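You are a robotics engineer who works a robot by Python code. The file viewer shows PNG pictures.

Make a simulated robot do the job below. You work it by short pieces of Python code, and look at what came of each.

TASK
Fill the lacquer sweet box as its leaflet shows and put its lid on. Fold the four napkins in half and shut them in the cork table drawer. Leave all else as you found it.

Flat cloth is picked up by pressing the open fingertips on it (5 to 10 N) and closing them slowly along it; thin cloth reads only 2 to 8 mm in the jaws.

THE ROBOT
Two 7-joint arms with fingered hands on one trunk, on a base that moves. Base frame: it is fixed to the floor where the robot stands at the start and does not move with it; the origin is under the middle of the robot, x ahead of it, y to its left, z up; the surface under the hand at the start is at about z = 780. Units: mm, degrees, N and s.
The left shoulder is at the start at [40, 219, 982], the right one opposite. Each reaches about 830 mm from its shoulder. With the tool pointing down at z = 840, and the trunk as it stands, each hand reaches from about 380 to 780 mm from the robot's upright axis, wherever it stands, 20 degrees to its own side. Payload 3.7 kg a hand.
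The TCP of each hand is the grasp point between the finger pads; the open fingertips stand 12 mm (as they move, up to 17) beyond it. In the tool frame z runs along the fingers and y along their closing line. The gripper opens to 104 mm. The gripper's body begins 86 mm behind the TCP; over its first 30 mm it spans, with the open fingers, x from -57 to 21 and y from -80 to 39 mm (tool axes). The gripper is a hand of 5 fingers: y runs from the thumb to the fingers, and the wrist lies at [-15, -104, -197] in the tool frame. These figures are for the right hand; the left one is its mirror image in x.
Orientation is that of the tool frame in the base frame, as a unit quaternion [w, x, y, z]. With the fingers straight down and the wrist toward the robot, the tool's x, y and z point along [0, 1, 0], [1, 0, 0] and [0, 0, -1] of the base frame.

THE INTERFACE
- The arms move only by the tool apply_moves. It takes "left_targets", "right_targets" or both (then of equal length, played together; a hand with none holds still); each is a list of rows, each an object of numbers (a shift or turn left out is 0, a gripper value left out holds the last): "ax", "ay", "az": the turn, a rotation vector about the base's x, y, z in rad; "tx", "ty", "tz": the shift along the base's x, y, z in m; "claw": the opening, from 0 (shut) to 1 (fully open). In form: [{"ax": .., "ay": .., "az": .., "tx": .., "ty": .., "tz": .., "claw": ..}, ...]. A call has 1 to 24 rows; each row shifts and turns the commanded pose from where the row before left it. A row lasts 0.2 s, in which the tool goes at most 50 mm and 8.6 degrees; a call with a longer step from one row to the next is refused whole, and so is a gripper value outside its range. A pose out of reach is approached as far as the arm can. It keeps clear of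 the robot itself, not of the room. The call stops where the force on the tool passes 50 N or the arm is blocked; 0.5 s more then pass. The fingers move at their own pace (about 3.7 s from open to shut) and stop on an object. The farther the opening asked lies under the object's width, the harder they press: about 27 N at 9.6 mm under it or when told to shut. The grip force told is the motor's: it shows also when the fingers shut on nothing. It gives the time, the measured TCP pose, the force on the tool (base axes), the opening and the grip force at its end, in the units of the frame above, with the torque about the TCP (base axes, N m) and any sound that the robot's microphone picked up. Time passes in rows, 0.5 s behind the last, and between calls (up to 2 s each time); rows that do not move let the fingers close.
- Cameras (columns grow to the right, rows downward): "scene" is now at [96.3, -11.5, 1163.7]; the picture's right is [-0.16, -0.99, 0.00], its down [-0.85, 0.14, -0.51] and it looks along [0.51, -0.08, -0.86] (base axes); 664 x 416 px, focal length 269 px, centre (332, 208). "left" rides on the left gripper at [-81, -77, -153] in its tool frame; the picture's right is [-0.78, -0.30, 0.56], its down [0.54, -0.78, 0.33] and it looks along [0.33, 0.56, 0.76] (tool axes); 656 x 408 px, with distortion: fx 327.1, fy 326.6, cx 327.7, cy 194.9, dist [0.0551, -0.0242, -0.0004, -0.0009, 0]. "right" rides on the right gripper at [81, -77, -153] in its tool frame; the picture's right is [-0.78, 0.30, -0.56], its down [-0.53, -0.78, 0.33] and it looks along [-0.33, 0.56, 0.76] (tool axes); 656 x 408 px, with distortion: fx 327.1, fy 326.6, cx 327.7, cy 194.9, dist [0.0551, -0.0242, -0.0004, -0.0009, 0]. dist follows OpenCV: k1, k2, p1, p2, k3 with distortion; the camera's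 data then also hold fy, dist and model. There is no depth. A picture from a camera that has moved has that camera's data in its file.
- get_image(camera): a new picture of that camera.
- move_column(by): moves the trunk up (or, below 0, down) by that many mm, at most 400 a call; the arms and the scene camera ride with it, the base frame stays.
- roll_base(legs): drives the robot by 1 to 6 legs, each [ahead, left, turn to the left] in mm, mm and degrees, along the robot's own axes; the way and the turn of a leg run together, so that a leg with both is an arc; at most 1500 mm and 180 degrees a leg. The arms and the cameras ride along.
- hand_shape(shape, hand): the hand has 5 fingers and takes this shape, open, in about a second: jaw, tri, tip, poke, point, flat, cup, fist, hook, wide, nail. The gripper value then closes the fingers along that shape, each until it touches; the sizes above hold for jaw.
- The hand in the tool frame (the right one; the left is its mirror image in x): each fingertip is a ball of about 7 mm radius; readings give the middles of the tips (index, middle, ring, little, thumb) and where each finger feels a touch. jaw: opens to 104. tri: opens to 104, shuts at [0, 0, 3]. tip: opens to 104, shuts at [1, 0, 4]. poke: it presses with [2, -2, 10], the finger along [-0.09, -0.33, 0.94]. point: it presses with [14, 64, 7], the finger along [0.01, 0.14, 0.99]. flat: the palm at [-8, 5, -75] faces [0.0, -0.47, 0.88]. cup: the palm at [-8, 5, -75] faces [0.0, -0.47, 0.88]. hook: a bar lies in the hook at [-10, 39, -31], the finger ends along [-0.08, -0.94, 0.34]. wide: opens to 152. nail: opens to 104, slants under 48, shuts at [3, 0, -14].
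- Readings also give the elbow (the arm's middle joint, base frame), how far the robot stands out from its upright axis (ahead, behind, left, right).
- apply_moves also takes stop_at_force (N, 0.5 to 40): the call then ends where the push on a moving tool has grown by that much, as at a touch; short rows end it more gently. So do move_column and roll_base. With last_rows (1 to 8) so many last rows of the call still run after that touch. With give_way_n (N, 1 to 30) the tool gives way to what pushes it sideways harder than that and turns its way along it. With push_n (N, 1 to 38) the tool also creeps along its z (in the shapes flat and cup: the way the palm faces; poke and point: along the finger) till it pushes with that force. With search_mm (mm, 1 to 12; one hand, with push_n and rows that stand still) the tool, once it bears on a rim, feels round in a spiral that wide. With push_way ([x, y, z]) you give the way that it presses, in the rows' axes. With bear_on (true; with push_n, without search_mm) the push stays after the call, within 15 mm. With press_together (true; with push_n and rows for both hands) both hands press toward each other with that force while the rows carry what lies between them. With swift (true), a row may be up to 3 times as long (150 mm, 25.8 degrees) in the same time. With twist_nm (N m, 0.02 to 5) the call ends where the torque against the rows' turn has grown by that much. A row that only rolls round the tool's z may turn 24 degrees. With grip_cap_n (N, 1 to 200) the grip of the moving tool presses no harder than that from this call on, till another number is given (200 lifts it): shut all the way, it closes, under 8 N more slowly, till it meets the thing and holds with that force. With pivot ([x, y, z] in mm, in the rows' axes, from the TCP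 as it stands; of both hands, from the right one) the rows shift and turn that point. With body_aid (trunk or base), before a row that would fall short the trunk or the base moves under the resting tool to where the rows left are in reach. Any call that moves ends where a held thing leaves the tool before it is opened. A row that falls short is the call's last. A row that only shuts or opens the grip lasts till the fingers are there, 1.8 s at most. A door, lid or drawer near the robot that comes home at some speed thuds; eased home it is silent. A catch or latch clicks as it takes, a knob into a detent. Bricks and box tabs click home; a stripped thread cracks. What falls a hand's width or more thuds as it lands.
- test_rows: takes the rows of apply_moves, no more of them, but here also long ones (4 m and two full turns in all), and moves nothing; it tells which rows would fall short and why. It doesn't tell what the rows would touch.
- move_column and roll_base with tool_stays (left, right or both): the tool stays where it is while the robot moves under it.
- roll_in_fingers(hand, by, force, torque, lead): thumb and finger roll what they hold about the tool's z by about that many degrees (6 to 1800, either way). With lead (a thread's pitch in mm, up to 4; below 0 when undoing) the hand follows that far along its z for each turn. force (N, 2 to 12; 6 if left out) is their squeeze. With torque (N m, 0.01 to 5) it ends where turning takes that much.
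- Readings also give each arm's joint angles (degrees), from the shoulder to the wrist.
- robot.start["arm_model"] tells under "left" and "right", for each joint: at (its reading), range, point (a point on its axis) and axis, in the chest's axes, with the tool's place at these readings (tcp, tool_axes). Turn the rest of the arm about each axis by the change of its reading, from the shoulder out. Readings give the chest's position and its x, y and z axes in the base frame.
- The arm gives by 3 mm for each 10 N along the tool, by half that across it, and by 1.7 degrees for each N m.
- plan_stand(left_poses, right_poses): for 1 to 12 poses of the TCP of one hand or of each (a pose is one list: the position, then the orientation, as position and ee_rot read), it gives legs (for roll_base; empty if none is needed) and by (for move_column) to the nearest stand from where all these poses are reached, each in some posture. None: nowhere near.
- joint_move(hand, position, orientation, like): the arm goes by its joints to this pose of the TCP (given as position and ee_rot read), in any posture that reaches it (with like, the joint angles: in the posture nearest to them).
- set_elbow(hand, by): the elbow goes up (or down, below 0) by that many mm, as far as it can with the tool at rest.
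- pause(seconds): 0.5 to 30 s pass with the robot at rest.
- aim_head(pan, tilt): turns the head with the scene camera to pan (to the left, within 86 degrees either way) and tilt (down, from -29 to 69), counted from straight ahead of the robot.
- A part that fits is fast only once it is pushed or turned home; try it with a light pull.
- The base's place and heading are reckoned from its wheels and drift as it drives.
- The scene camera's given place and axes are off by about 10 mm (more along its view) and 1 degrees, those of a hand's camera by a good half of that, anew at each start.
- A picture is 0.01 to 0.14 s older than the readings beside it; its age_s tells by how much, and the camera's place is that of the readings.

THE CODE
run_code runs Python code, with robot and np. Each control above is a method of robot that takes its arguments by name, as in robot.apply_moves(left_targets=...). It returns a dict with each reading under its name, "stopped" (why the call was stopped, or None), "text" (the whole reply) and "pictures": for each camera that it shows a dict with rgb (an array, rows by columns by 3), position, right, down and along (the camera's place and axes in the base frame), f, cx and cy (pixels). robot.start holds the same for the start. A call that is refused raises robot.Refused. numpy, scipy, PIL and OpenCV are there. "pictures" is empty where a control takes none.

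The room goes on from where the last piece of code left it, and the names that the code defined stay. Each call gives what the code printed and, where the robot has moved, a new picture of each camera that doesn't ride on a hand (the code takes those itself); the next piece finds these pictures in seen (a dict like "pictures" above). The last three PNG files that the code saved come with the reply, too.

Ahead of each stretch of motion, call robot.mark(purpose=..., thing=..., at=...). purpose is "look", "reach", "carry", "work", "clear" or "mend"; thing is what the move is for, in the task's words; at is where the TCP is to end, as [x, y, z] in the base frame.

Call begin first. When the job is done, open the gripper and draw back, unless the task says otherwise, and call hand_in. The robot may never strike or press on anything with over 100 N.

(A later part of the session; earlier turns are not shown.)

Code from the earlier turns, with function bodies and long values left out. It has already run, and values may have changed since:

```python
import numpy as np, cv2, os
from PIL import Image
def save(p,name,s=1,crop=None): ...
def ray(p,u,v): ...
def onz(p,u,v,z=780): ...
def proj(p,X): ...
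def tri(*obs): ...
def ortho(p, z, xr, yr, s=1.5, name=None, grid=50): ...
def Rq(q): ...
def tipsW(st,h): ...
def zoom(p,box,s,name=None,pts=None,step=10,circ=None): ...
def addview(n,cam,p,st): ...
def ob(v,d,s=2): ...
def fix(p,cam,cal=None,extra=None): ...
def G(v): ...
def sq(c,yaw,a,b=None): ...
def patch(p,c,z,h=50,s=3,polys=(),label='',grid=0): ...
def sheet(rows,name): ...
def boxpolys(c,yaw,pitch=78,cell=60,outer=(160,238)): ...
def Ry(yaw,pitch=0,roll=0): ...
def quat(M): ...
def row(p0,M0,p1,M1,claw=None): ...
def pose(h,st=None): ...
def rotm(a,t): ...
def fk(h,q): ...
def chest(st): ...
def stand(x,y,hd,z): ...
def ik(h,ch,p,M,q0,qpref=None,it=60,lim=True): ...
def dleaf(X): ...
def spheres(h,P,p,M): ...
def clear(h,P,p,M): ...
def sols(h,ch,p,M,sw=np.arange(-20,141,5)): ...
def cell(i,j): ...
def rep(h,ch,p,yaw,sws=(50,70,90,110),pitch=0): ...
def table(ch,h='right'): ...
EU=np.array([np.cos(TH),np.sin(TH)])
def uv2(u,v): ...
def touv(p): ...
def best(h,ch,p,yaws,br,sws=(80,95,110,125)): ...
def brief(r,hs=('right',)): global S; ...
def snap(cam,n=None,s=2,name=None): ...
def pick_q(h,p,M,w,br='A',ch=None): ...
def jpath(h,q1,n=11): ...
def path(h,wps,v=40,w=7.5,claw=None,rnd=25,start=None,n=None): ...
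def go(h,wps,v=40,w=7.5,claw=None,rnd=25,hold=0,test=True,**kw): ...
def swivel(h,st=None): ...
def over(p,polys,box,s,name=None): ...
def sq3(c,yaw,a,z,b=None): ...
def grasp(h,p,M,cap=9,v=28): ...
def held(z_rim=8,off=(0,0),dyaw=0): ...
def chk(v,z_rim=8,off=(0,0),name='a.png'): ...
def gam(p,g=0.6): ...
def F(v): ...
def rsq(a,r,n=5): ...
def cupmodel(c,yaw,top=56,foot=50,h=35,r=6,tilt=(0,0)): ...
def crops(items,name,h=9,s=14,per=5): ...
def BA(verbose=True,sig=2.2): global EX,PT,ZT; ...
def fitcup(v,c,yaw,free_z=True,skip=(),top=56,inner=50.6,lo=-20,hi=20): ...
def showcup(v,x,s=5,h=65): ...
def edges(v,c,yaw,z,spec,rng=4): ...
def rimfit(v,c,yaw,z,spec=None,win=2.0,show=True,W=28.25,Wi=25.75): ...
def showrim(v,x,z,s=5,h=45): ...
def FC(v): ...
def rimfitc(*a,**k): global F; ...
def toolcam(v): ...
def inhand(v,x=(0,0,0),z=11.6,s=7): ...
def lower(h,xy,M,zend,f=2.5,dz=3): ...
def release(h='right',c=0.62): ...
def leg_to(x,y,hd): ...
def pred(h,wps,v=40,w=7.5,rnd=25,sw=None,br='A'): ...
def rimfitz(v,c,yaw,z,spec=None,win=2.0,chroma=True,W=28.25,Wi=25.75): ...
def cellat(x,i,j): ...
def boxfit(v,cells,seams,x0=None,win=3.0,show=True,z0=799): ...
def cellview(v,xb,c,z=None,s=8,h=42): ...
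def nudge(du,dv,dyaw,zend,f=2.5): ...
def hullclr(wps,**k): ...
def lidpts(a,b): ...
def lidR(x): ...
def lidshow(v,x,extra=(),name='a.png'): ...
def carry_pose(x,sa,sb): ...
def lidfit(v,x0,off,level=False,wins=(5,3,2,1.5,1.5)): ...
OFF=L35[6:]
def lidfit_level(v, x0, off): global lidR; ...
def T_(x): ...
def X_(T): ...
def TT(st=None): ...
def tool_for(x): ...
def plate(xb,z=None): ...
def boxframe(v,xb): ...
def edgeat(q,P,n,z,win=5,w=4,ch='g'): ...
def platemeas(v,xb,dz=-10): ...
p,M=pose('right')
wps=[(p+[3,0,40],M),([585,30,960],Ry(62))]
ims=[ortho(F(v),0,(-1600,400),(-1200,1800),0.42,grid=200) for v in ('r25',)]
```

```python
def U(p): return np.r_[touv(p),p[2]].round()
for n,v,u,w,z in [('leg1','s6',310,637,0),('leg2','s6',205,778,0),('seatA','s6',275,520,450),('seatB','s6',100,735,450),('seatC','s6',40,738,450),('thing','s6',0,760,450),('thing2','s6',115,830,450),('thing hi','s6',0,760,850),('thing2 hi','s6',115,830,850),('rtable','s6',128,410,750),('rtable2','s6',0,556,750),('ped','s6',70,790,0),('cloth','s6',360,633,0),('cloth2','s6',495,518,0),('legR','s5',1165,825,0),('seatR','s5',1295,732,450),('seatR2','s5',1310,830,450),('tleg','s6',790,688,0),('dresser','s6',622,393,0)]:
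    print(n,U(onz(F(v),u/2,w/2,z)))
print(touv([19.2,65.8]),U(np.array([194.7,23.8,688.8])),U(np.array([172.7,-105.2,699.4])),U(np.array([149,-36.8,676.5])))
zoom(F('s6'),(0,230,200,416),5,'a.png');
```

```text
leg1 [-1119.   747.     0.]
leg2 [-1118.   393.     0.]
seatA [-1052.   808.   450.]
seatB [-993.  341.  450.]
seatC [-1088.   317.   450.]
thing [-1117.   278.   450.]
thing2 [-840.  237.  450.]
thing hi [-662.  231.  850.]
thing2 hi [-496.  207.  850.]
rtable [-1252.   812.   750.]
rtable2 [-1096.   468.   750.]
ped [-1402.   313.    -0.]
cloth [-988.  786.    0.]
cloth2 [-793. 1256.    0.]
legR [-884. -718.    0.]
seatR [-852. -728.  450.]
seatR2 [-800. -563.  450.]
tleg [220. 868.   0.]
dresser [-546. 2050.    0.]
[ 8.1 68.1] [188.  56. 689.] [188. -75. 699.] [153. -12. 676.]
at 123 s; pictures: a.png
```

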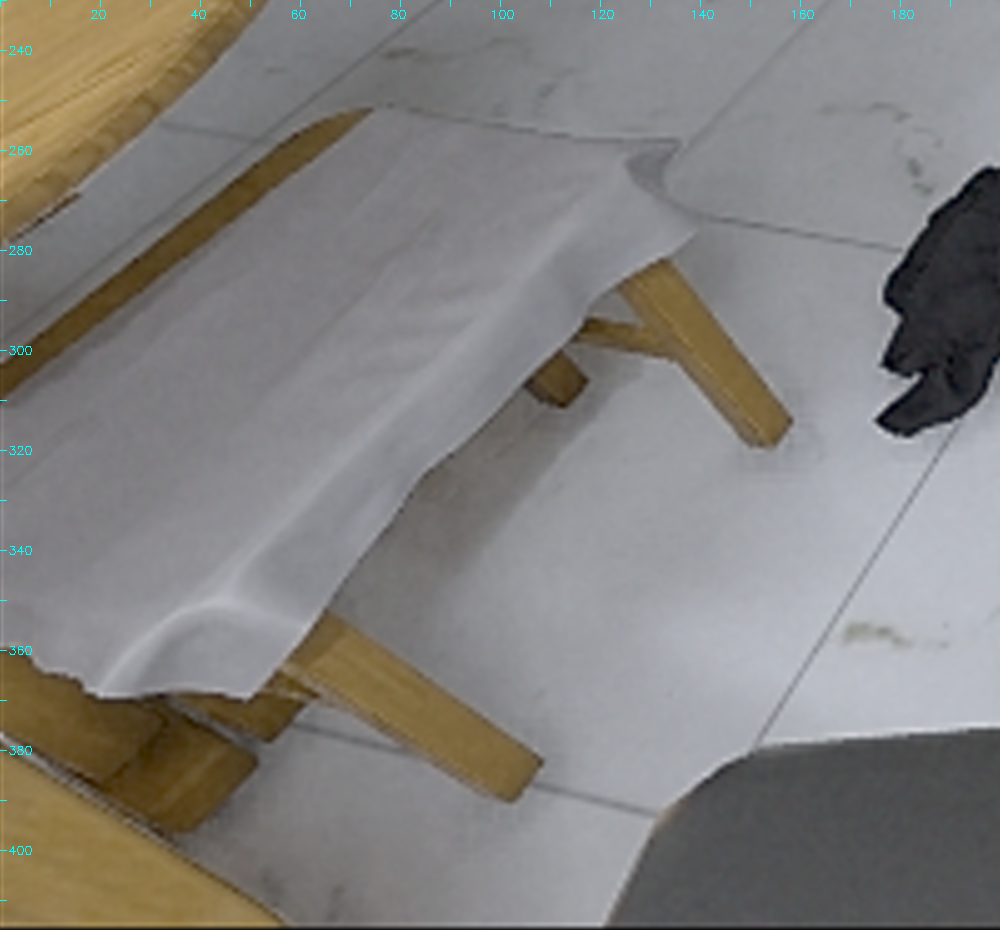

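```python
S=robot.aim_head(pan=86,tilt=69); snap('scene','s7',2,'a.png');
```

```text
at 125 s; pictures: scene, a.png
```

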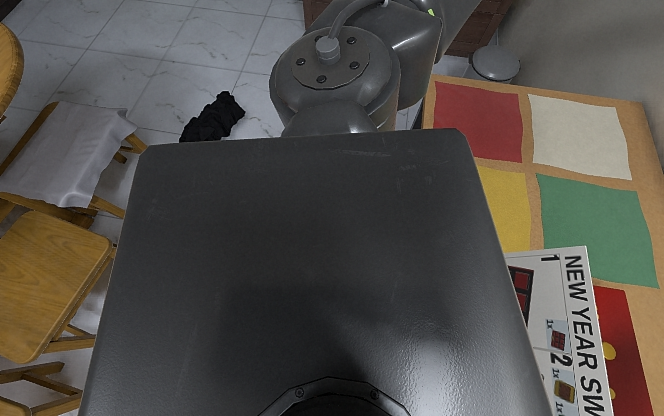

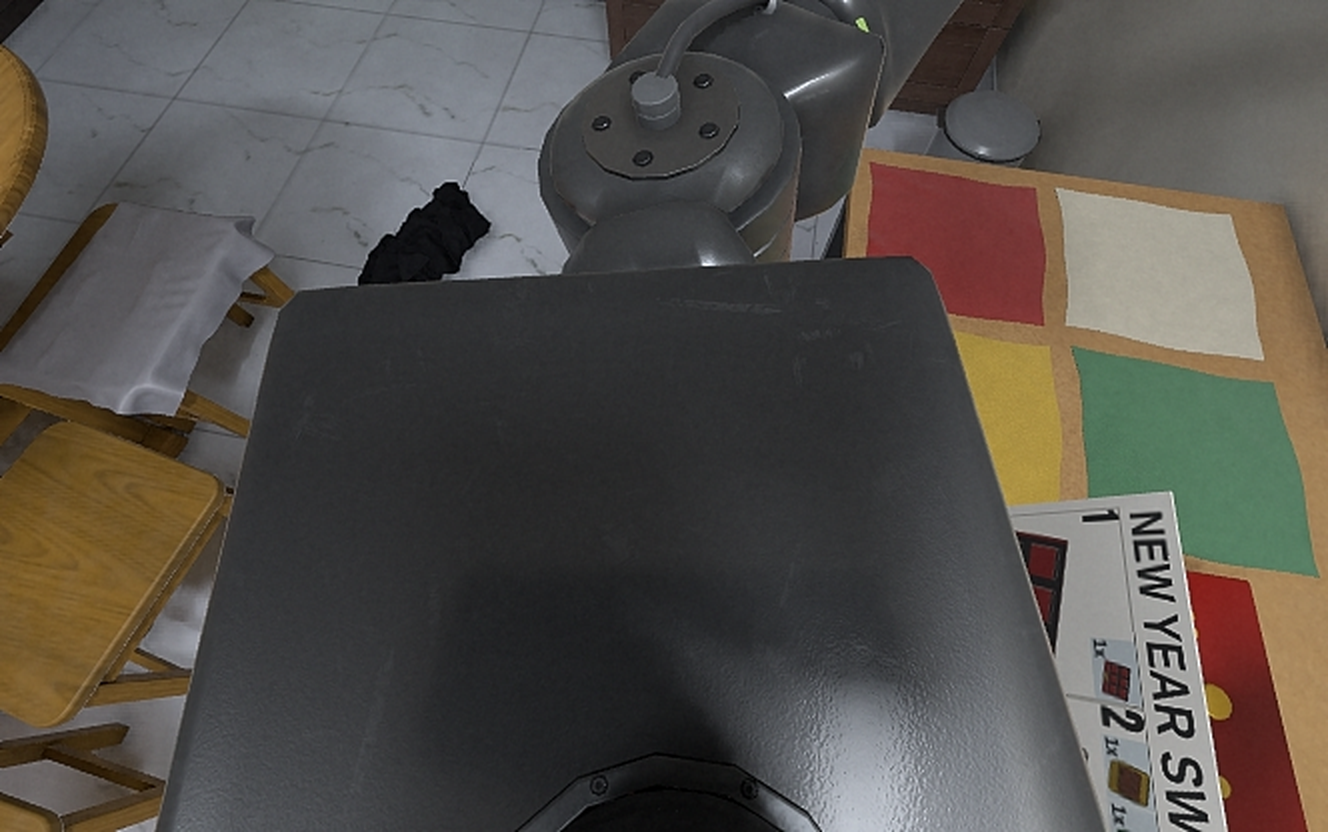

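```python
for n,u,w in [('c1',225,480),('c2',55,728),('c3',60,420),('c4',65,825)]:
    print(n,[U(onz(F('s7'),u/2,w/2,z)) for z in (450,550)])
print('foot',U(onz(F('s7'),128/2,730/2,0)))
Image.fromarray(ortho(F('s7'),450,(-1500,0),(-700,1100),0.6,grid=100)).save('a.png')
```

```text
c1 [array([-826.,  233.,  450.]), array([-737.,  222.,  550.])]
c2 [array([-887., -188.,  450.]), array([-792., -155.,  550.])]
c3 [array([-1199.,   280.,   450.]), array([-1072.,   264.,   550.])]
c4 [array([-795., -297.,  450.]), array([-710., -252.,  550.])]
foot [-1146.  -307.     0.]
at 125 s; pictures: a.png
```

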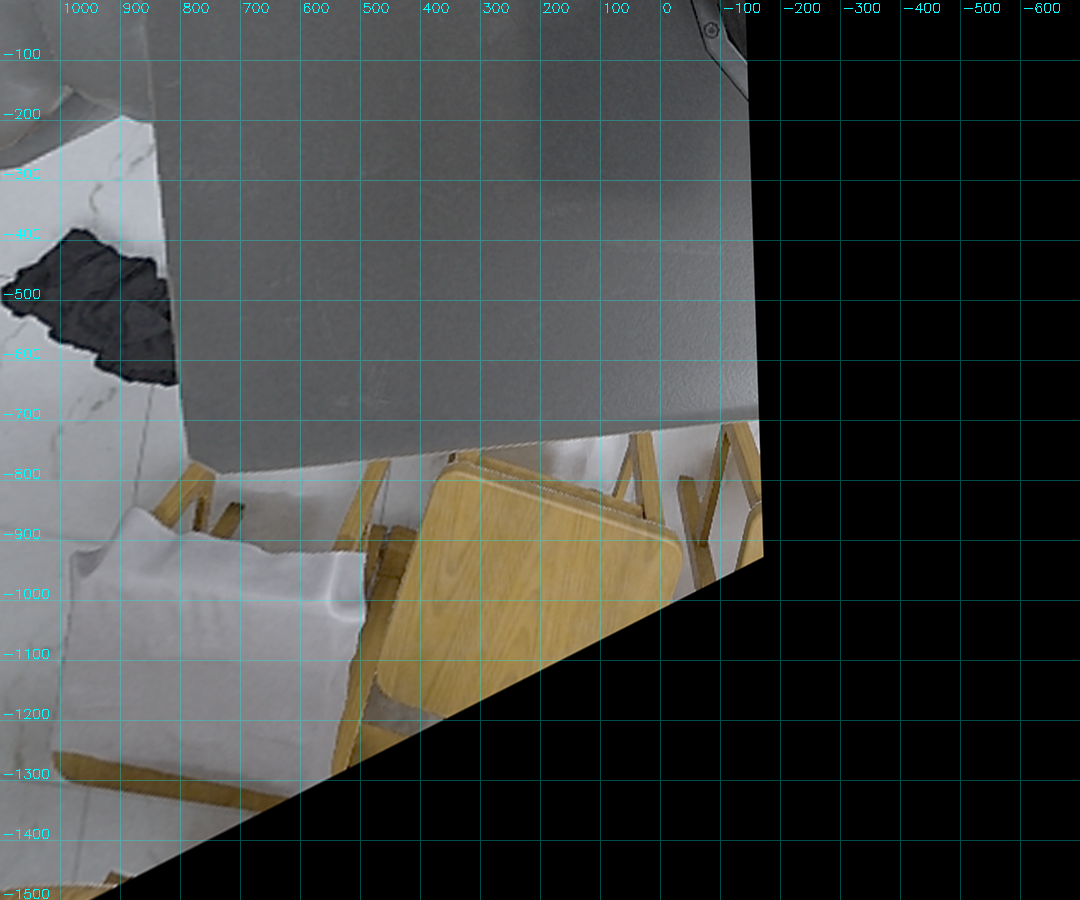

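```python
robot.mark(purpose='reach',thing='handle of the cork table drawer',at=[*uv2(153,-10),690])
wps=[([560,-10,1060],Ry(40)),([480,-130,1105],Ry(8))]
pred('right',wps,v=45,w=8); r=go('right',wps,v=45,w=8,claw=0.4)
assert r is not None and r['right_position'][2]>1095
S=robot.aim_head(pan=-15,tilt=50)
r=brief(robot.roll_base(legs=[leg_to(*uv2(-380,230),-9.5)]),('left','right')); print(r['stands out'],touv(r['robot x, y, heading']))
snap('scene','s8',2,'a.png'); snap('right','r43');
```

```text
clearance [(112, 112), (131, 131), (157, 157), (171, 171), (166, 166), (158, 158), (152, 152), (150, 150)]
t 126.6 stopped: None
right [ 479.6 -131.1 1103.8] ypr [ 7.7 -0.5 -0.4] F [-0.1, 0.0, 0.0] T [0.0, -0.01, -0.01] w 42.4 g 0.1 
   q [131.5, 64.4, -121.5, 128.0, 73.9, -66.1, 64.1] elb [226.0, -413.0, 1320.0] clr 148/2
   right joints allow a turn about the tool's z of : [140.0, -210.0]
   base [19.2, 65.8, 5.2] chest [21.3, 68.0, 1226.4]
t 131.2 stopped: None
left [ 215.3  477.9 1231.2] ypr [-8.8  0.1  0.4] F [-0.5, 0.0, 0.1] T [0.01, -0.06, 0.03] w 103.7 g 0.1 
   q [98.5, 52.2, -62.5, 97.5, 73.3, -96.6, 40.0] elb [-26.9, 702.0, 1266.8] clr 377/2
right [  55.2  -16.7 1105.5] ypr [-6.3 -0.4 -0.5] F [-0.4, 0.3, 0.0] T [-0.03, -0.05, -0.01] w 42.4 g 0.1 
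   q [131.3, 64.1, -121.5, 127.7, 74.1, -66.0, 63.9] elb [-256.1, -230.0, 1321.1] clr 288/2
   base [-336.8, 287.4, -8.9] chest [-341.0, 289.5, 1226.8]
[600.0, 300.0, 540.0, 570.0] [-379.6  227.9]
at 131 s; pictures: scene, a.png, right.png
```

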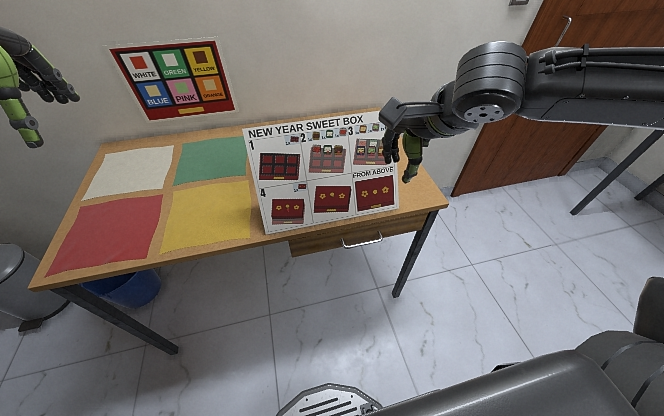

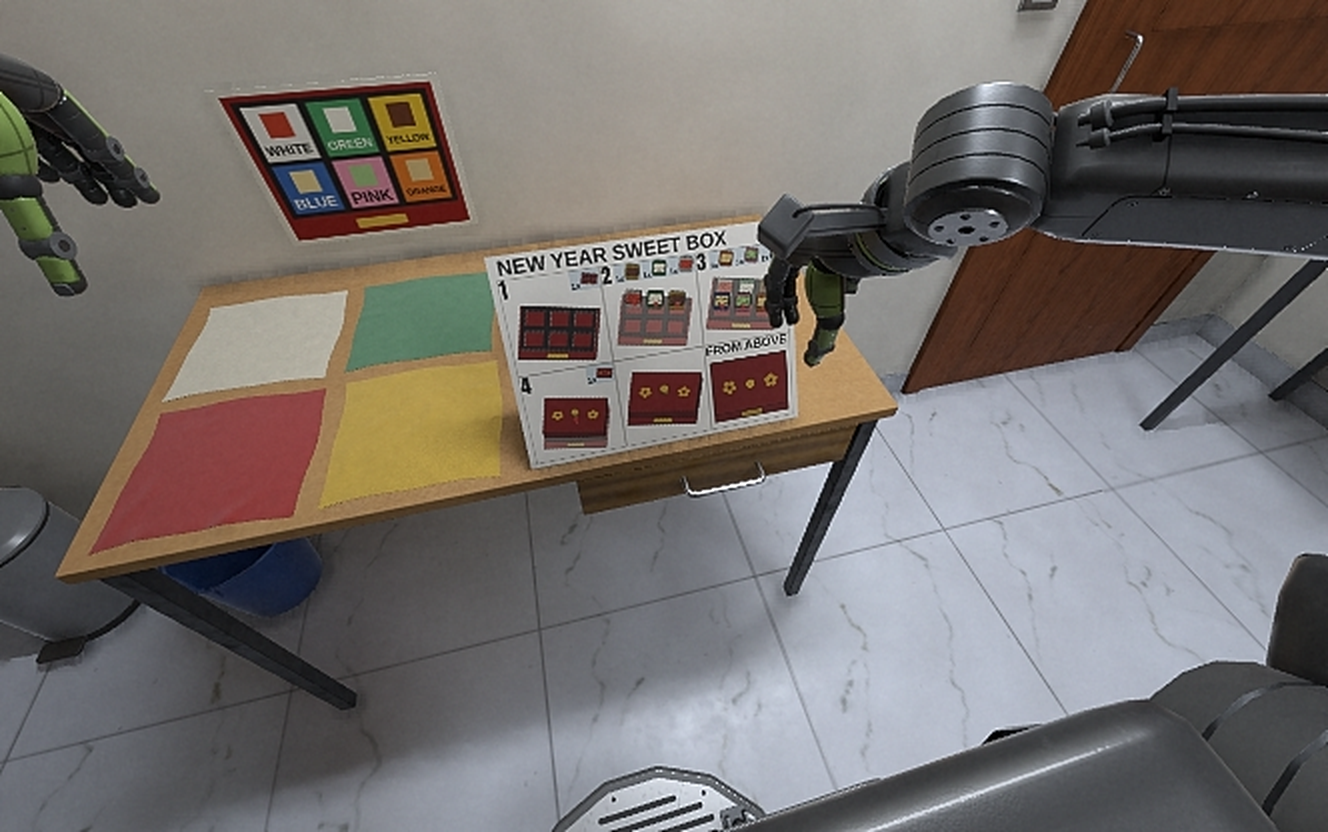

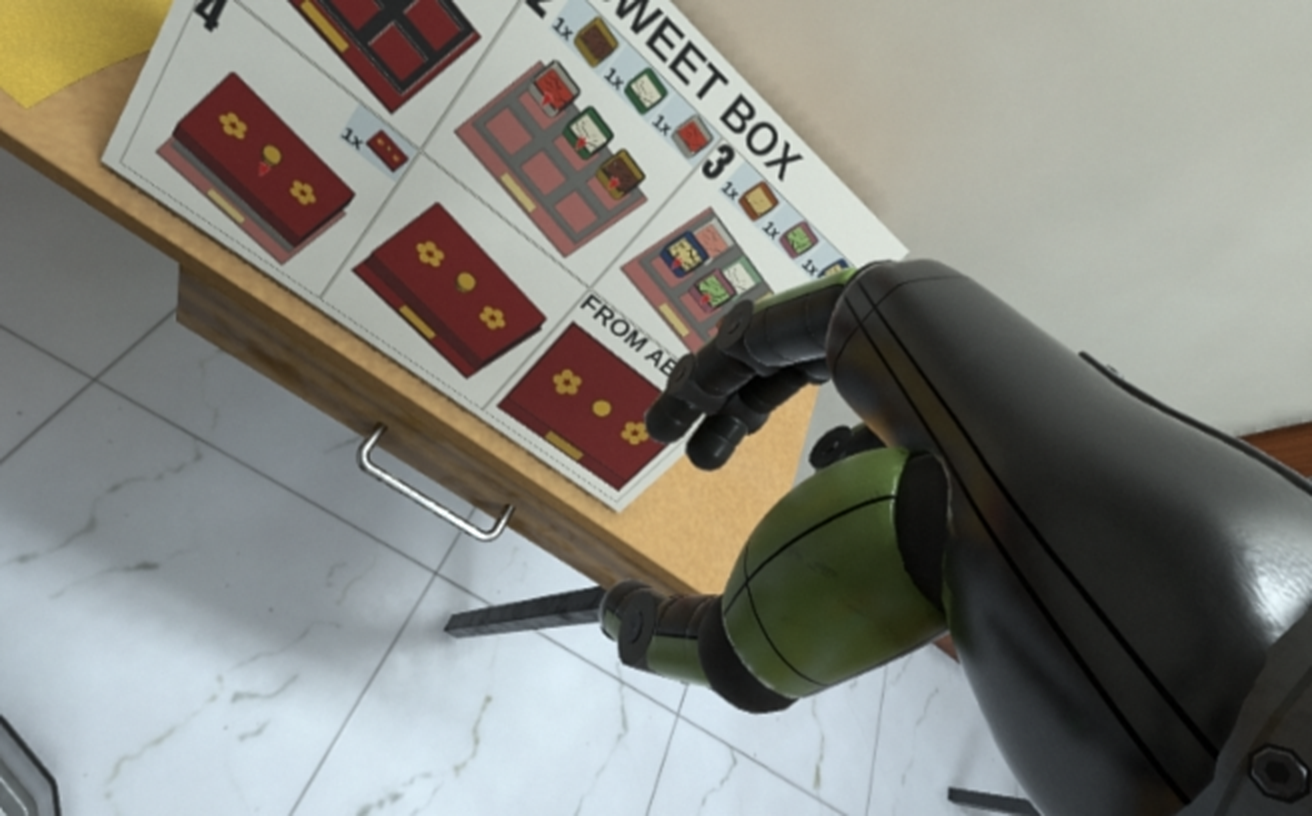

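```python
def t2(*a):
    X,e=tri(*[(F(v),(u+.5)/2-.5,(w+.5)/2-.5) for v,u,w in a]); return U(X),e
print('postL',t2(('s8',684,479),('r43',381,427)),t2(('s8',684,479),('r43',381,427),('s0',601,614.5),('s1',629.5,706.5)))
print('postR',t2(('s8',758,464),('r43',512,508)),t2(('s8',758,464),('r43',512,508),('s0',755,614.5),('s1',738,716.5)))
print('bar',t2(('s8',727,488),('r43',424,503)),t2(('s8',727,488),('r43',424,503),('s0',678.5,661.5),('s1',682.5,747)))
print('front BL',t2(('s8',584,513),('r43',176,319)),'leafBL',t2(('s8',532,467),('r43',101,161)),'leafBR',t2(('s8',797,417),('r43',618,512)),'yNR',t2(('s8',499,474),('r43',28,108)))
print(U(PT['leafBL']),U(PT['leafBR']),U(PT['T_yNR']))
def onu(v,u,w,uu,s=2):
    o,d=ray(F(v),(u+.5)/s-.5,(w+.5)/s-.5); return U(o+d*(uu-o[:2]@EU)/(d[:2]@EU))
print('front',onu('s8',584,513,188),onu('s8',842,459,188),onu('s8',578,482,188),onu('r43',178,262,188))
for n,(u,w) in dict(T_wNL=(163,402),T_wFR=(348,291),T_rNL=(89,555),T_rNR=(295,514),T_rFR=(326,389),T_yNL=(318,508),T_tNL=(55,576),T_tNR=(898,407)).items(): print(n,U(onz(F('s8'),u/2,w/2,781)),U(PT[n]) if n in PT else '')
```

```text
postL (array([186.,  55., 707.]), [0.4, 0.4]) (array([185.,  54., 708.]), [0.3, 1.1, 1.6, 0.9])
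postR (array([193., -77., 697.]), [0.2, 0.2]) (array([187., -74., 707.]), [1.0, 1.8, 1.0, 0.4])
bar (array([151.,  -7., 710.]), [0.1, 0.1]) (array([151.,  -9., 709.]), [2.1, 1.8, 2.1, 2.3])
front BL (array([188., 222., 665.]), [0.3, 0.3]) leafBL (array([201., 282., 793.]), [0.5, 0.5]) leafBR (array([ 202., -132.,  793.]), [0.2, 0.2]) yNR (array([208., 331., 783.]), [0.3, 0.3])
[199. 281. 786.] [ 198. -134.  796.] [203. 329. 780.]
front [188. 222. 664.] [ 188. -237.  667.] [188. 222. 753.] [188. 224. 759.]
T_wNL [483. 859. 781.] [487. 862. 780.]
T_wFR [735. 607. 781.] [736. 608. 780.]
T_rNL [203. 855. 781.] 
T_rNR [206. 607. 781.] 
T_rFR [453. 605. 781.] [453. 607. 780.]
T_yNL [209. 578. 781.] 
T_tNL [180. 884. 781.] 
T_tNR [ 191. -308.  781.] [ 184. -308.  780.]
at 131 s; pictures: none, as the robot has not moved
```

```python
def W(u,v,z): return np.r_[uv2(u,v),z]
def Rt(yaw=0,pitch=0,roll=0): return Ry(yaw-9.5,pitch,roll)
def lst(h,ch,p,M,sws=(30,50,70,90,110)):
    o=[]
    for w,q,m,P in sols(h,ch,p,M,sws):
        if q[0]>-60 and q[5]<0 and abs(q[2])<147: o.append('%d:%s'%(w,np.round(q).astype(int).tolist()))
    return ' '.join(o)
ch=chest(S)
for u in (150,0,-140): print('pull',u,lst('right',ch,W(u,-9,708),Rt(0,-60)))
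for z in (1227,1130):
  for bu,tu in ((-30,610),(-30,330),(-60,330)):
    ch=stand(*uv2(bu,450),-9.5,z); print(z,bu,tu,lst('right',ch,W(tu,355,790),Rt(15),(50,70,90,110)))
  for tu,tz in ((-60,800),(70,690)):
    ch=stand(*uv2(-390,0),-9.5,z); print(z,'drawer',tu,lst('right',ch,W(tu,-95,tz),Rt(15),(50,70,90,110)))
print(swivel('right'),swivel('left'))
```

```text
pull 150 30:[8, 12, -21, 45, -151, -48, 172] 50:[11, 18, -40, 45, -128, -53, 164] 70:[17, 23, -61, 45, -107, -60, 160] 90:[25, 25, -83, 45, -88, -68, 159] 110:[33, 24, -105, 45, -70, -76, 160]
pull 0 50:[-16, 21, -28, 69, -137, -56, 160] 70:[-8, 30, -48, 69, -117, -65, 152] 90:[3, 35, -71, 69, -99, -76, 148] 110:[16, 36, -95, 69, -83, -88, 148]
pull -140 90:[-32, -15, 30, 73, 146, -67, -156]
1227 -30 610 50:[50, 12, -54, 52, 32, -48, 20] 70:[58, 16, -74, 52, 43, -43, 30] 90:[66, 17, -94, 52, 53, -36, 40] 110:[75, 15, -115, 52, 63, -28, 49]
1227 -30 330 50:[17, 37, -59, 120, 4, -71, 52] 70:[37, 42, -83, 120, 7, -70, 71] 90:[59, 40, -109, 120, 9, -67, 90] 110:[77, 32, -131, 120, 10, -64, 110]
1227 -60 330 50:[19, 35, -57, 116, 8, -70, 49] 70:[38, 41, -80, 116, 11, -67, 68] 90:[60, 40, -106, 116, 13, -63, 86] 110:[78, 32, -128, 116, 13, -60, 106]
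1227 drawer -60 50:[15, 39, -62, 126, 1, -75, 56] 70:[37, 44, -87, 126, 4, -74, 75] 90:[60, 41, -112, 126, 6, -72, 94] 110:[78, 31, -133, 126, 8, -70, 113]
1227 drawer 70 50:[23, 25, -57, 85, 8, -49, 44] 70:[36, 30, -79, 85, 10, -47, 62] 90:[51, 30, -102, 85, 11, -44, 82] 110:[65, 25, -123, 85, 11, -42, 102]
1130 -30 610 50:[54, 17, -51, 67, 34, -63, 23] 70:[64, 22, -71, 67, 46, -56, 33] 90:[76, 23, -93, 67, 56, -47, 42] 110:[87, 21, -114, 67, 67, -37, 50]
1130 -30 330 50:[25, 37, -54, 133, 15, -88, 51] 70:[46, 44, -78, 133, 20, -83, 69] 90:[71, 44, -104, 133, 23, -76, 87] 110:[91, 36, -127, 133, 24, -68, 105]
1130 -60 330 50:[27, 35, -52, 128, 18, -86, 48] 70:[47, 43, -75, 128, 23, -80, 66] 90:[71, 43, -102, 128, 26, -72, 83] 110:[92, 36, -125, 128, 27, -64, 101]
1130 drawer -60 50:[24, 38, -57, 139, 13, -92, 54] 70:[46, 45, -81, 139, 18, -87, 73] 90:[72, 43, -107, 139, 21, -81, 91] 110:[92, 35, -129, 139, 22, -74, 109]
1130 drawer 70 50:[26, 30, -54, 102, 15, -65, 42] 70:[43, 36, -76, 102, 19, -61, 59] 90:[61, 36, -100, 102, 21, -55, 77] 110:[78, 31, -123, 102, 21, -49, 96]
101.35212169919892 68.67600555141102
at 131 s; pictures: none, as the robot has not moved
```

```python
p,M=pose('right')
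def test(h,wps):
    rows=[];pp,pM=pose(h)
    for p_,M_ in wps: rows.append(row(pp,pM,p_,M_)); pp,pM=p_,M_
    t=robot.test_rows(**{h+'_targets':rows}); print(t['text'].split('\n')[0][:330])
for pit in (-45,-50,-60):
    test('right',[(W(60,-9,850),Rt(0,pit*.7)),(W(105,-9,745),Rt(0,pit)),(W(150,-9,708),Rt(0,pit)),(W(0,-9,708),Rt(0,pit)),(W(-90,-9,708),Rt(0,pit)),(W(-140,-9,708),Rt(0,pit))])
    for u in (150,0,-140):
        print(pit,u,' '.join('%d:%s'%(w,np.round(q).astype(int).tolist()) for w,q,m,P in sols('right',chest(S),W(u,-9,708),Rt(0,pit),(60,90,120)) if q[0]>-60 and q[4]>-20))
```

```text
every row is in reach
-45 150 60:[11, 29, -48, 66, 86, 37, -42] 90:[27, 35, -82, 66, 109, 54, -39] 120:[46, 32, -118, 66, 129, 68, -30]
-45 0 60:[-17, 32, -35, 86, 75, 41, -44] 90:[3, 44, -70, 86, 97, 62, -46] 120:[30, 43, -112, 86, 117, 83, -39]
-45 -140 90:[-43, -10, 17, 91, 150, -39, -154] 120:[-45, 11, -5, 91, 19, 37, -10]
every row is in reach
-50 150 60:[11, 26, -48, 60, 76, 43, -33] 90:[26, 32, -82, 60, 102, 58, -33] 120:[43, 30, -117, 60, 125, 72, -26]
-50 0 60:[-16, 30, -36, 81, 66, 47, -36] 90:[2, 41, -70, 81, 91, 66, -41] 120:[27, 41, -110, 81, 112, 86, -37]
-50 -140 90:[-39, -14, 23, 86, 145, -49, -152] 120:[-43, 6, 0, 86, 6, 44, 0]
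every row is in reach
-60 150 60:[14, 21, -50, 45, 63, 57, -18] 90:[25, 25, -83, 45, 92, 68, -21] 120:[37, 23, -115, 45, 119, 79, -18]
-60 0 60:[-12, 26, -38, 69, 54, 60, -24] 90:[3, 35, -71, 69, 81, 76, -32] 120:[23, 35, -108, 69, 105, 93, -31]
-60 -140 90:[-32, -15, 30, 73, 146, -67, -156] 120:[-37, 1, 4, 73, -2, 61, 5]
at 131 s; pictures: scene
```

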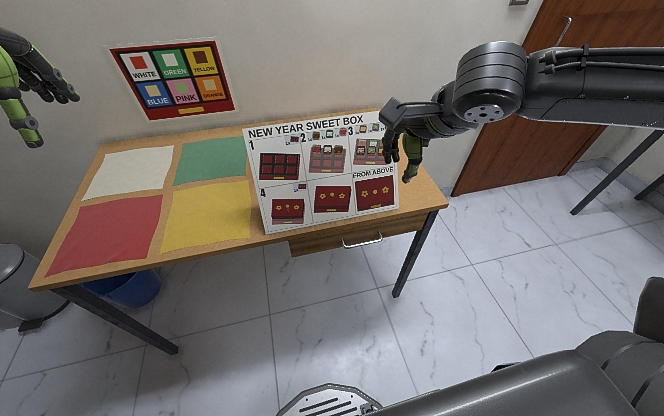

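```python
S=robot.hand_shape(shape='jaw',hand='right')
r=go('right',[(W(60,-9,850),Rt(0,-40)),(W(108,-5,738),Rt(0,-55))],v=45,w=7,claw=0.33); print(swivel('right'),r['right_fingertips'])
snap('right','r44'); snap('scene','s9',0);
```

```text
t 134.9 stopped: None
right [104.4 -21.5 738.6] ypr [ -9.7 -55.3   0.3] F [0.0, 0.3, -0.2] T [0.0, -0.03, -0.04] w 32.5 g 0.1 
   q [42.4, 34.9, -119.7, 73.5, -57.7, -85.2, 148.5] elb [-187.0, -127.9, 1020.9] clr 116/2
   right joints allow a turn about the tool's z of : [180.0, -130.0]
   base [-336.8, 287.4, -8.9] chest [-337.4, 286.5, 1226.5]
120.78881296652823 [[5.6, 23.9, 4.9], [-10.3, 23.4, 5.2], [-26.9, 24.2, 0.3], [-43.9, 27.1, -11.6], [0.1, -24.8, 2.2]]
at 135 s; pictures: scene, right.png
```

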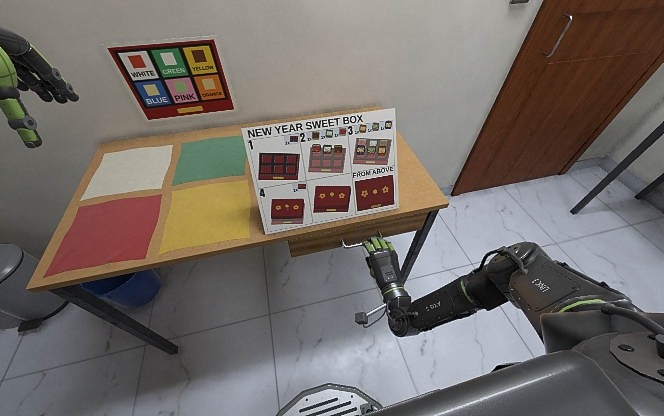

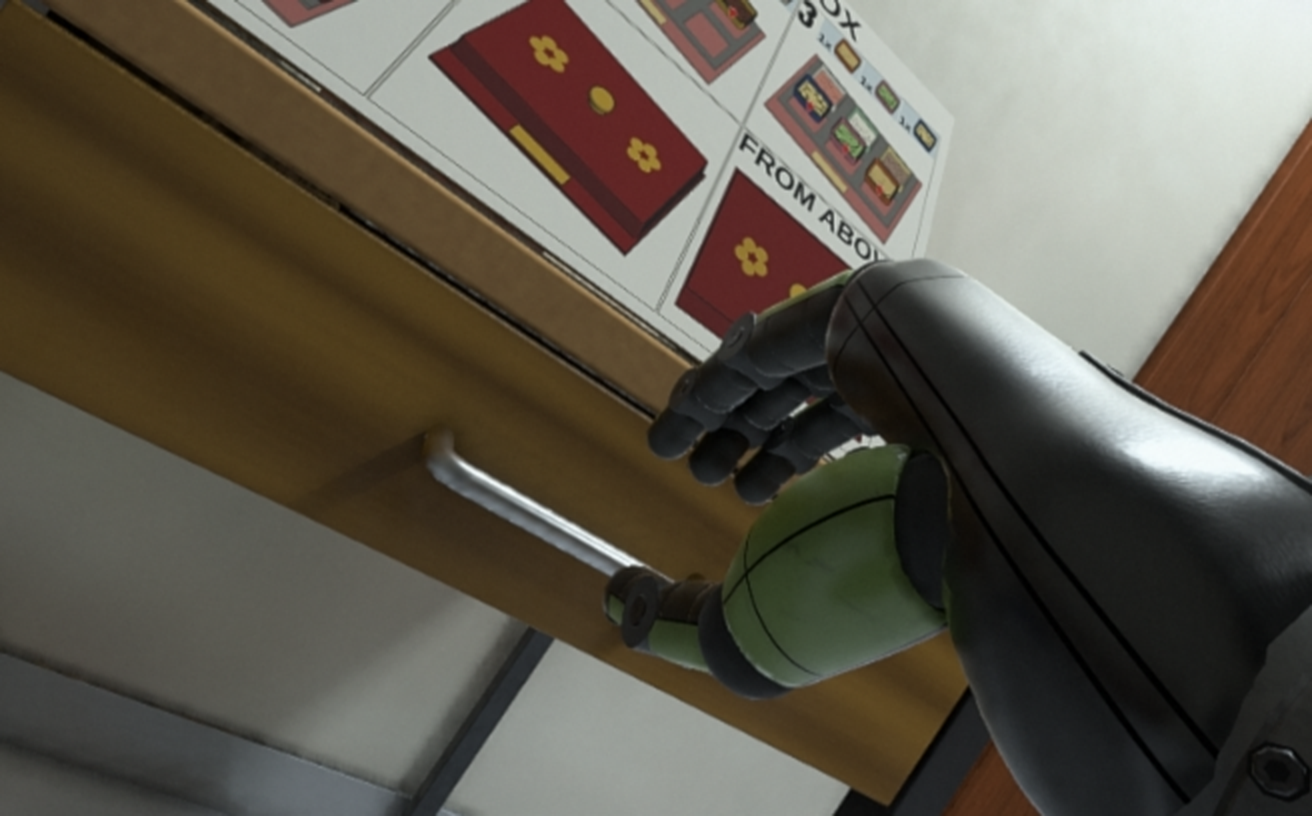

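```python
print([onu('r44',u,w,150) for u,w in ((470,487),(540,526),(610,565))], onu('r44',438,440,187),onu('r44',300,508,187),onu('r44',340,205,187))
for z in (705,710): print([U(onz(F('r43'),u/2-.25,w/2-.25,z)) for u,w in ((385,478),(424,503),(465,528))])
test('right',[(W(153,0,706),Rt(0,-55)),(W(0,0,706),Rt(0,-55)),(W(-90,0,706),Rt(0,-55)),(W(-140,0,706),Rt(0,-55)),(W(-180,0,760),Rt(0,-40))])
```

```text
[array([150.,  37., 706.]), array([150.,  10., 706.]), array([150., -20., 706.])] [187.  49. 706.] [187.  75. 661.] [187. 119. 757.]
[array([154.,  29., 705.]), array([153.,  -8., 705.]), array([153., -48., 705.])]
[array([152.,  29., 710.]), array([151.,  -7., 710.]), array([151., -47., 710.])]
every row is in reach
at 135 s; pictures: scene
```

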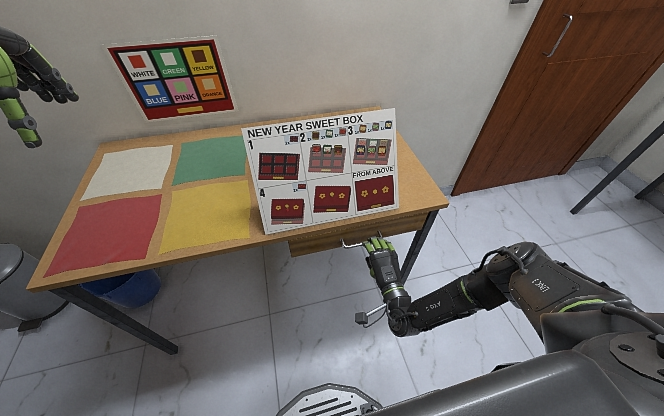

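```python
rows,_=path('right',[(W(153,0,705),Rt(0,-55))],v=12)
r=brief(robot.apply_moves(right_targets=rows,stop_at_force=8))
if not r['stopped']:
    r=brief(robot.apply_moves(right_targets=[dict(claw=0.0),dict(tx=0.0)],grip_cap_n=25)); print(r['right_fingertips'])
snap('right','r45');
```

```text
t 137.6 stopped: None
right [151.8 -25.4 705. ] ypr [ -9.1 -55.   -0.5] F [0.0, 0.4, -0.1] T [-0.01, -0.02, -0.04] w 32.5 g 0.2 
   q [40.2, 25.8, -117.3, 53.4, -57.2, -76.8, 156.4] elb [-173.0, -85.1, 996.7] clr 76/2
   right joints allow a turn about the tool's z of : [190.0, -140.0]
   base [-336.8, 287.4, -8.9] chest [-336.9, 286.7, 1226.5]
t 139.6 stopped: None
right [152.3 -27.  705.4] ypr [ -8.9 -55.1  -0.9] F [3.8, -0.8, 1.2] T [-0.07, -0.03, -0.13] w 2.3 g 25.3 
   q [40.2, 25.9, -117.3, 53.4, -57.1, -76.9, 156.2] elb [-173.0, -85.1, 996.7] clr 76/2
   left_mean force : [-0.37, 0.12, 0.28]
   right_mean force : [1.12, 0.27, 0.92]
   right_touch : [[11.6, 6.1, 3.3], [-9.2, 4.8, 3.1], [-27.5, 5.9, 0.9], None, [0.8, -3.4, 1.9]]
   right joints allow a turn about the tool's z of : [190.0, -140.0]
   base [-336.7, 287.4, -8.9] chest [-336.6, 286.7, 1226.3]
[[11.5, 10.0, 4.1], [-10.3, 10.2, 3.9], [-27.6, 11.6, -0.1], [-42.8, 6.7, -11.6], [1.0, -7.3, 2.5]]
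at 140 s; pictures: scene, right.png
```

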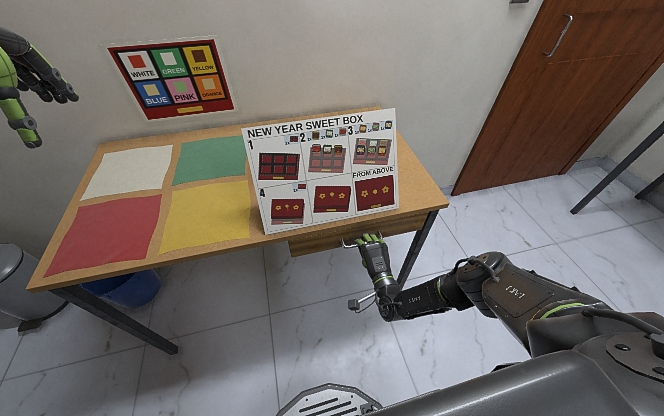

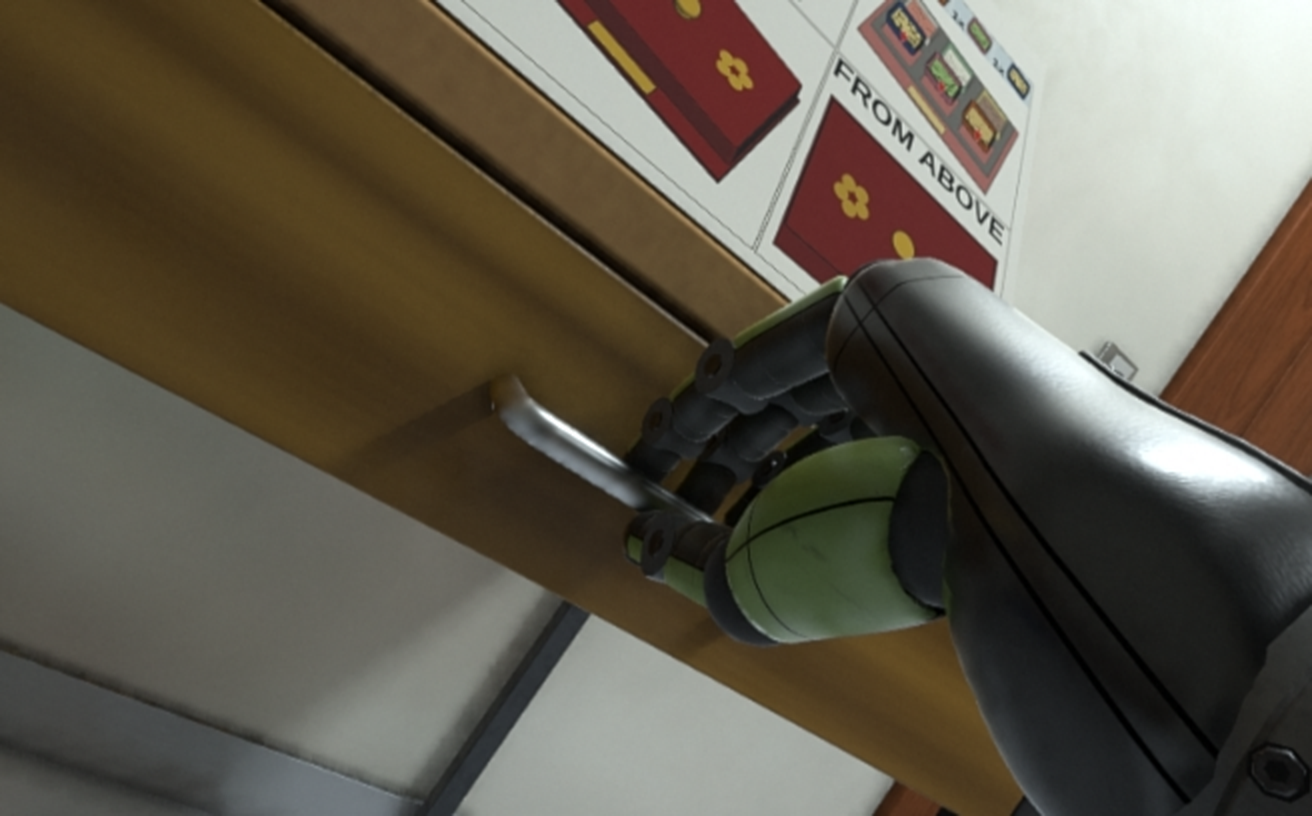

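```python
robot.mark(purpose='work',thing='pull the cork table drawer open',at=[*uv2(-130,0),705])
def urows(steps): return [dict(tx=float(s*EU[0]/1000),ty=float(s*EU[1]/1000)) for s in steps]
r=brief(robot.apply_moves(right_targets=urows([-3,-6,-10,-15]+[-20]*7+[-12,-6]),give_way_n=8)); print(U(np.array(r['right_position'])),r['right_fingertips'])
snap('scene','s10',2,'a.png');
```

```text
t 142.8 stopped: stopped in row 13 (right hand): the held thing left the tool; the commanded pose is now the measured one
right [-30.5   4.  704.8] ypr [ -8.4 -54.9  -1.2] F [0.2, 0.6, -0.2] T [-0.01, -0.03, -0.08] w 0.0 g 21.1 
   q [26.4, 36.6, -118.0, 77.4, -67.7, -98.0, 144.9] elb [-253.1, -126.1, 985.1] clr 256/2
   right joints allow a turn about the tool's z of : [180.0, -290.0]
   stopped in row 13 (right hand) : the held thing left the tool; the commanded pose is now the measured one
   base [-336.8, 287.4, -8.9] chest [-337.5, 286.7, 1226.3]
[-31.  -1. 705.] [[6.2, 6.8, 5.0], [-11.9, 3.4, 3.3], [-27.7, 5.2, 0.1], [-42.8, 6.7, -11.6], [0.7, -3.8, 3.0]]
at 143 s; pictures: scene, a.png
```

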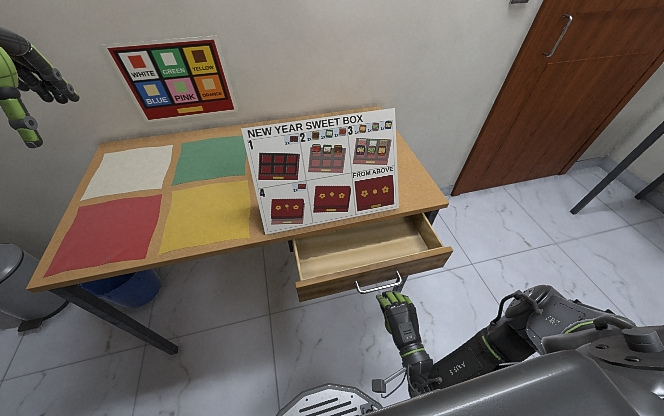

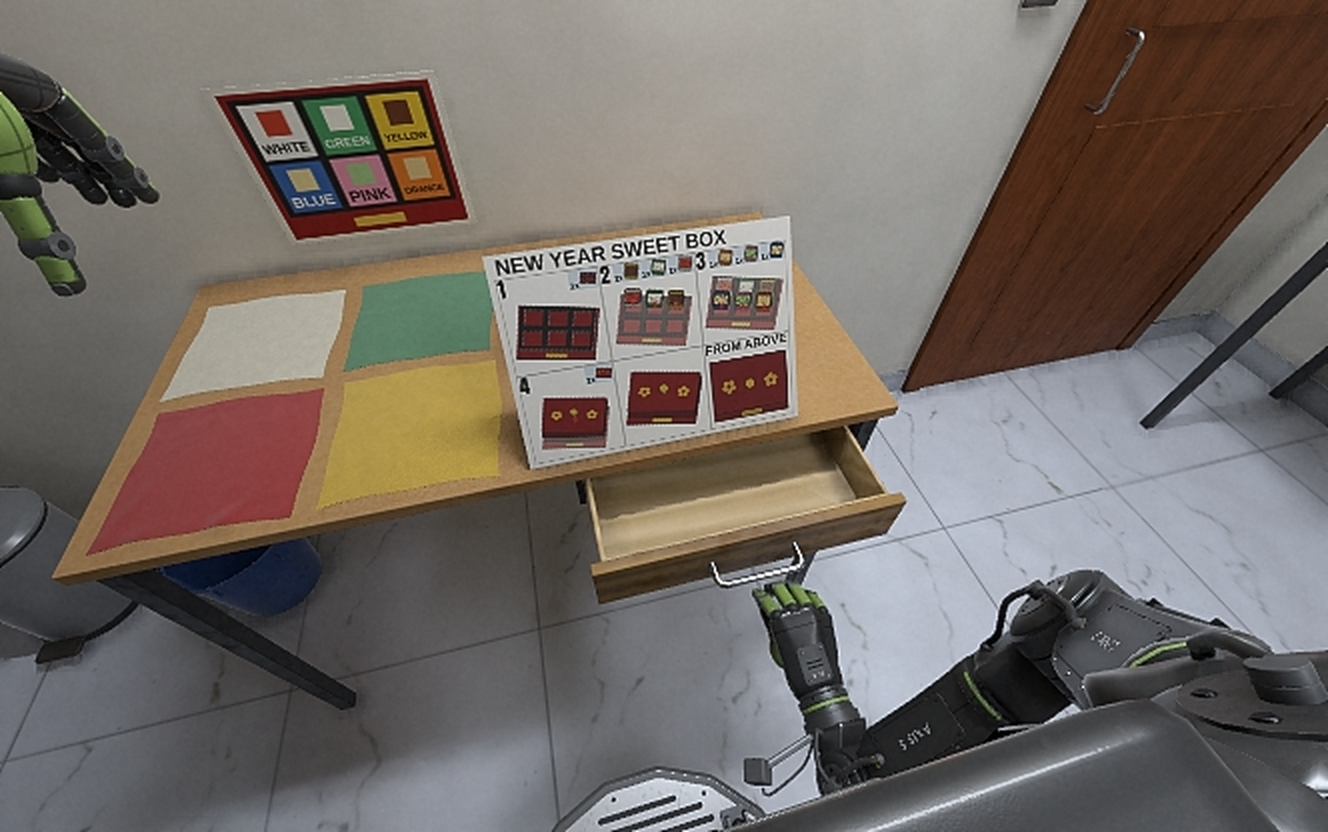

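```python
for n,u,w,z in [('front top L',591,565,753),('front top R',901,492,753),('front top R2',906,499,753),('bar',762,575,706),('floorR near',862,500,672),('floorR far',822,437,672),('side top R',845,428,745),('side top L',587,482,745)]:
    print(n,U(onz(F('s10'),u/2-.25,w/2-.25,z)))
zoom(F('s10'),(275,195,465,315),7,'a.png'); snap('right','r46');
```

```text
front top L [ 52. 221. 753.]
front top R [  58. -245.  753.]
front top R2 [  45. -246.  753.]
bar [  2. -11. 706.]
floorR near [ 100. -228.  672.]
floorR far [ 239. -221.  672.]
side top R [ 198. -225.  745.]
side top L [191. 207. 745.]
at 143 s; pictures: a.png, right.png
```

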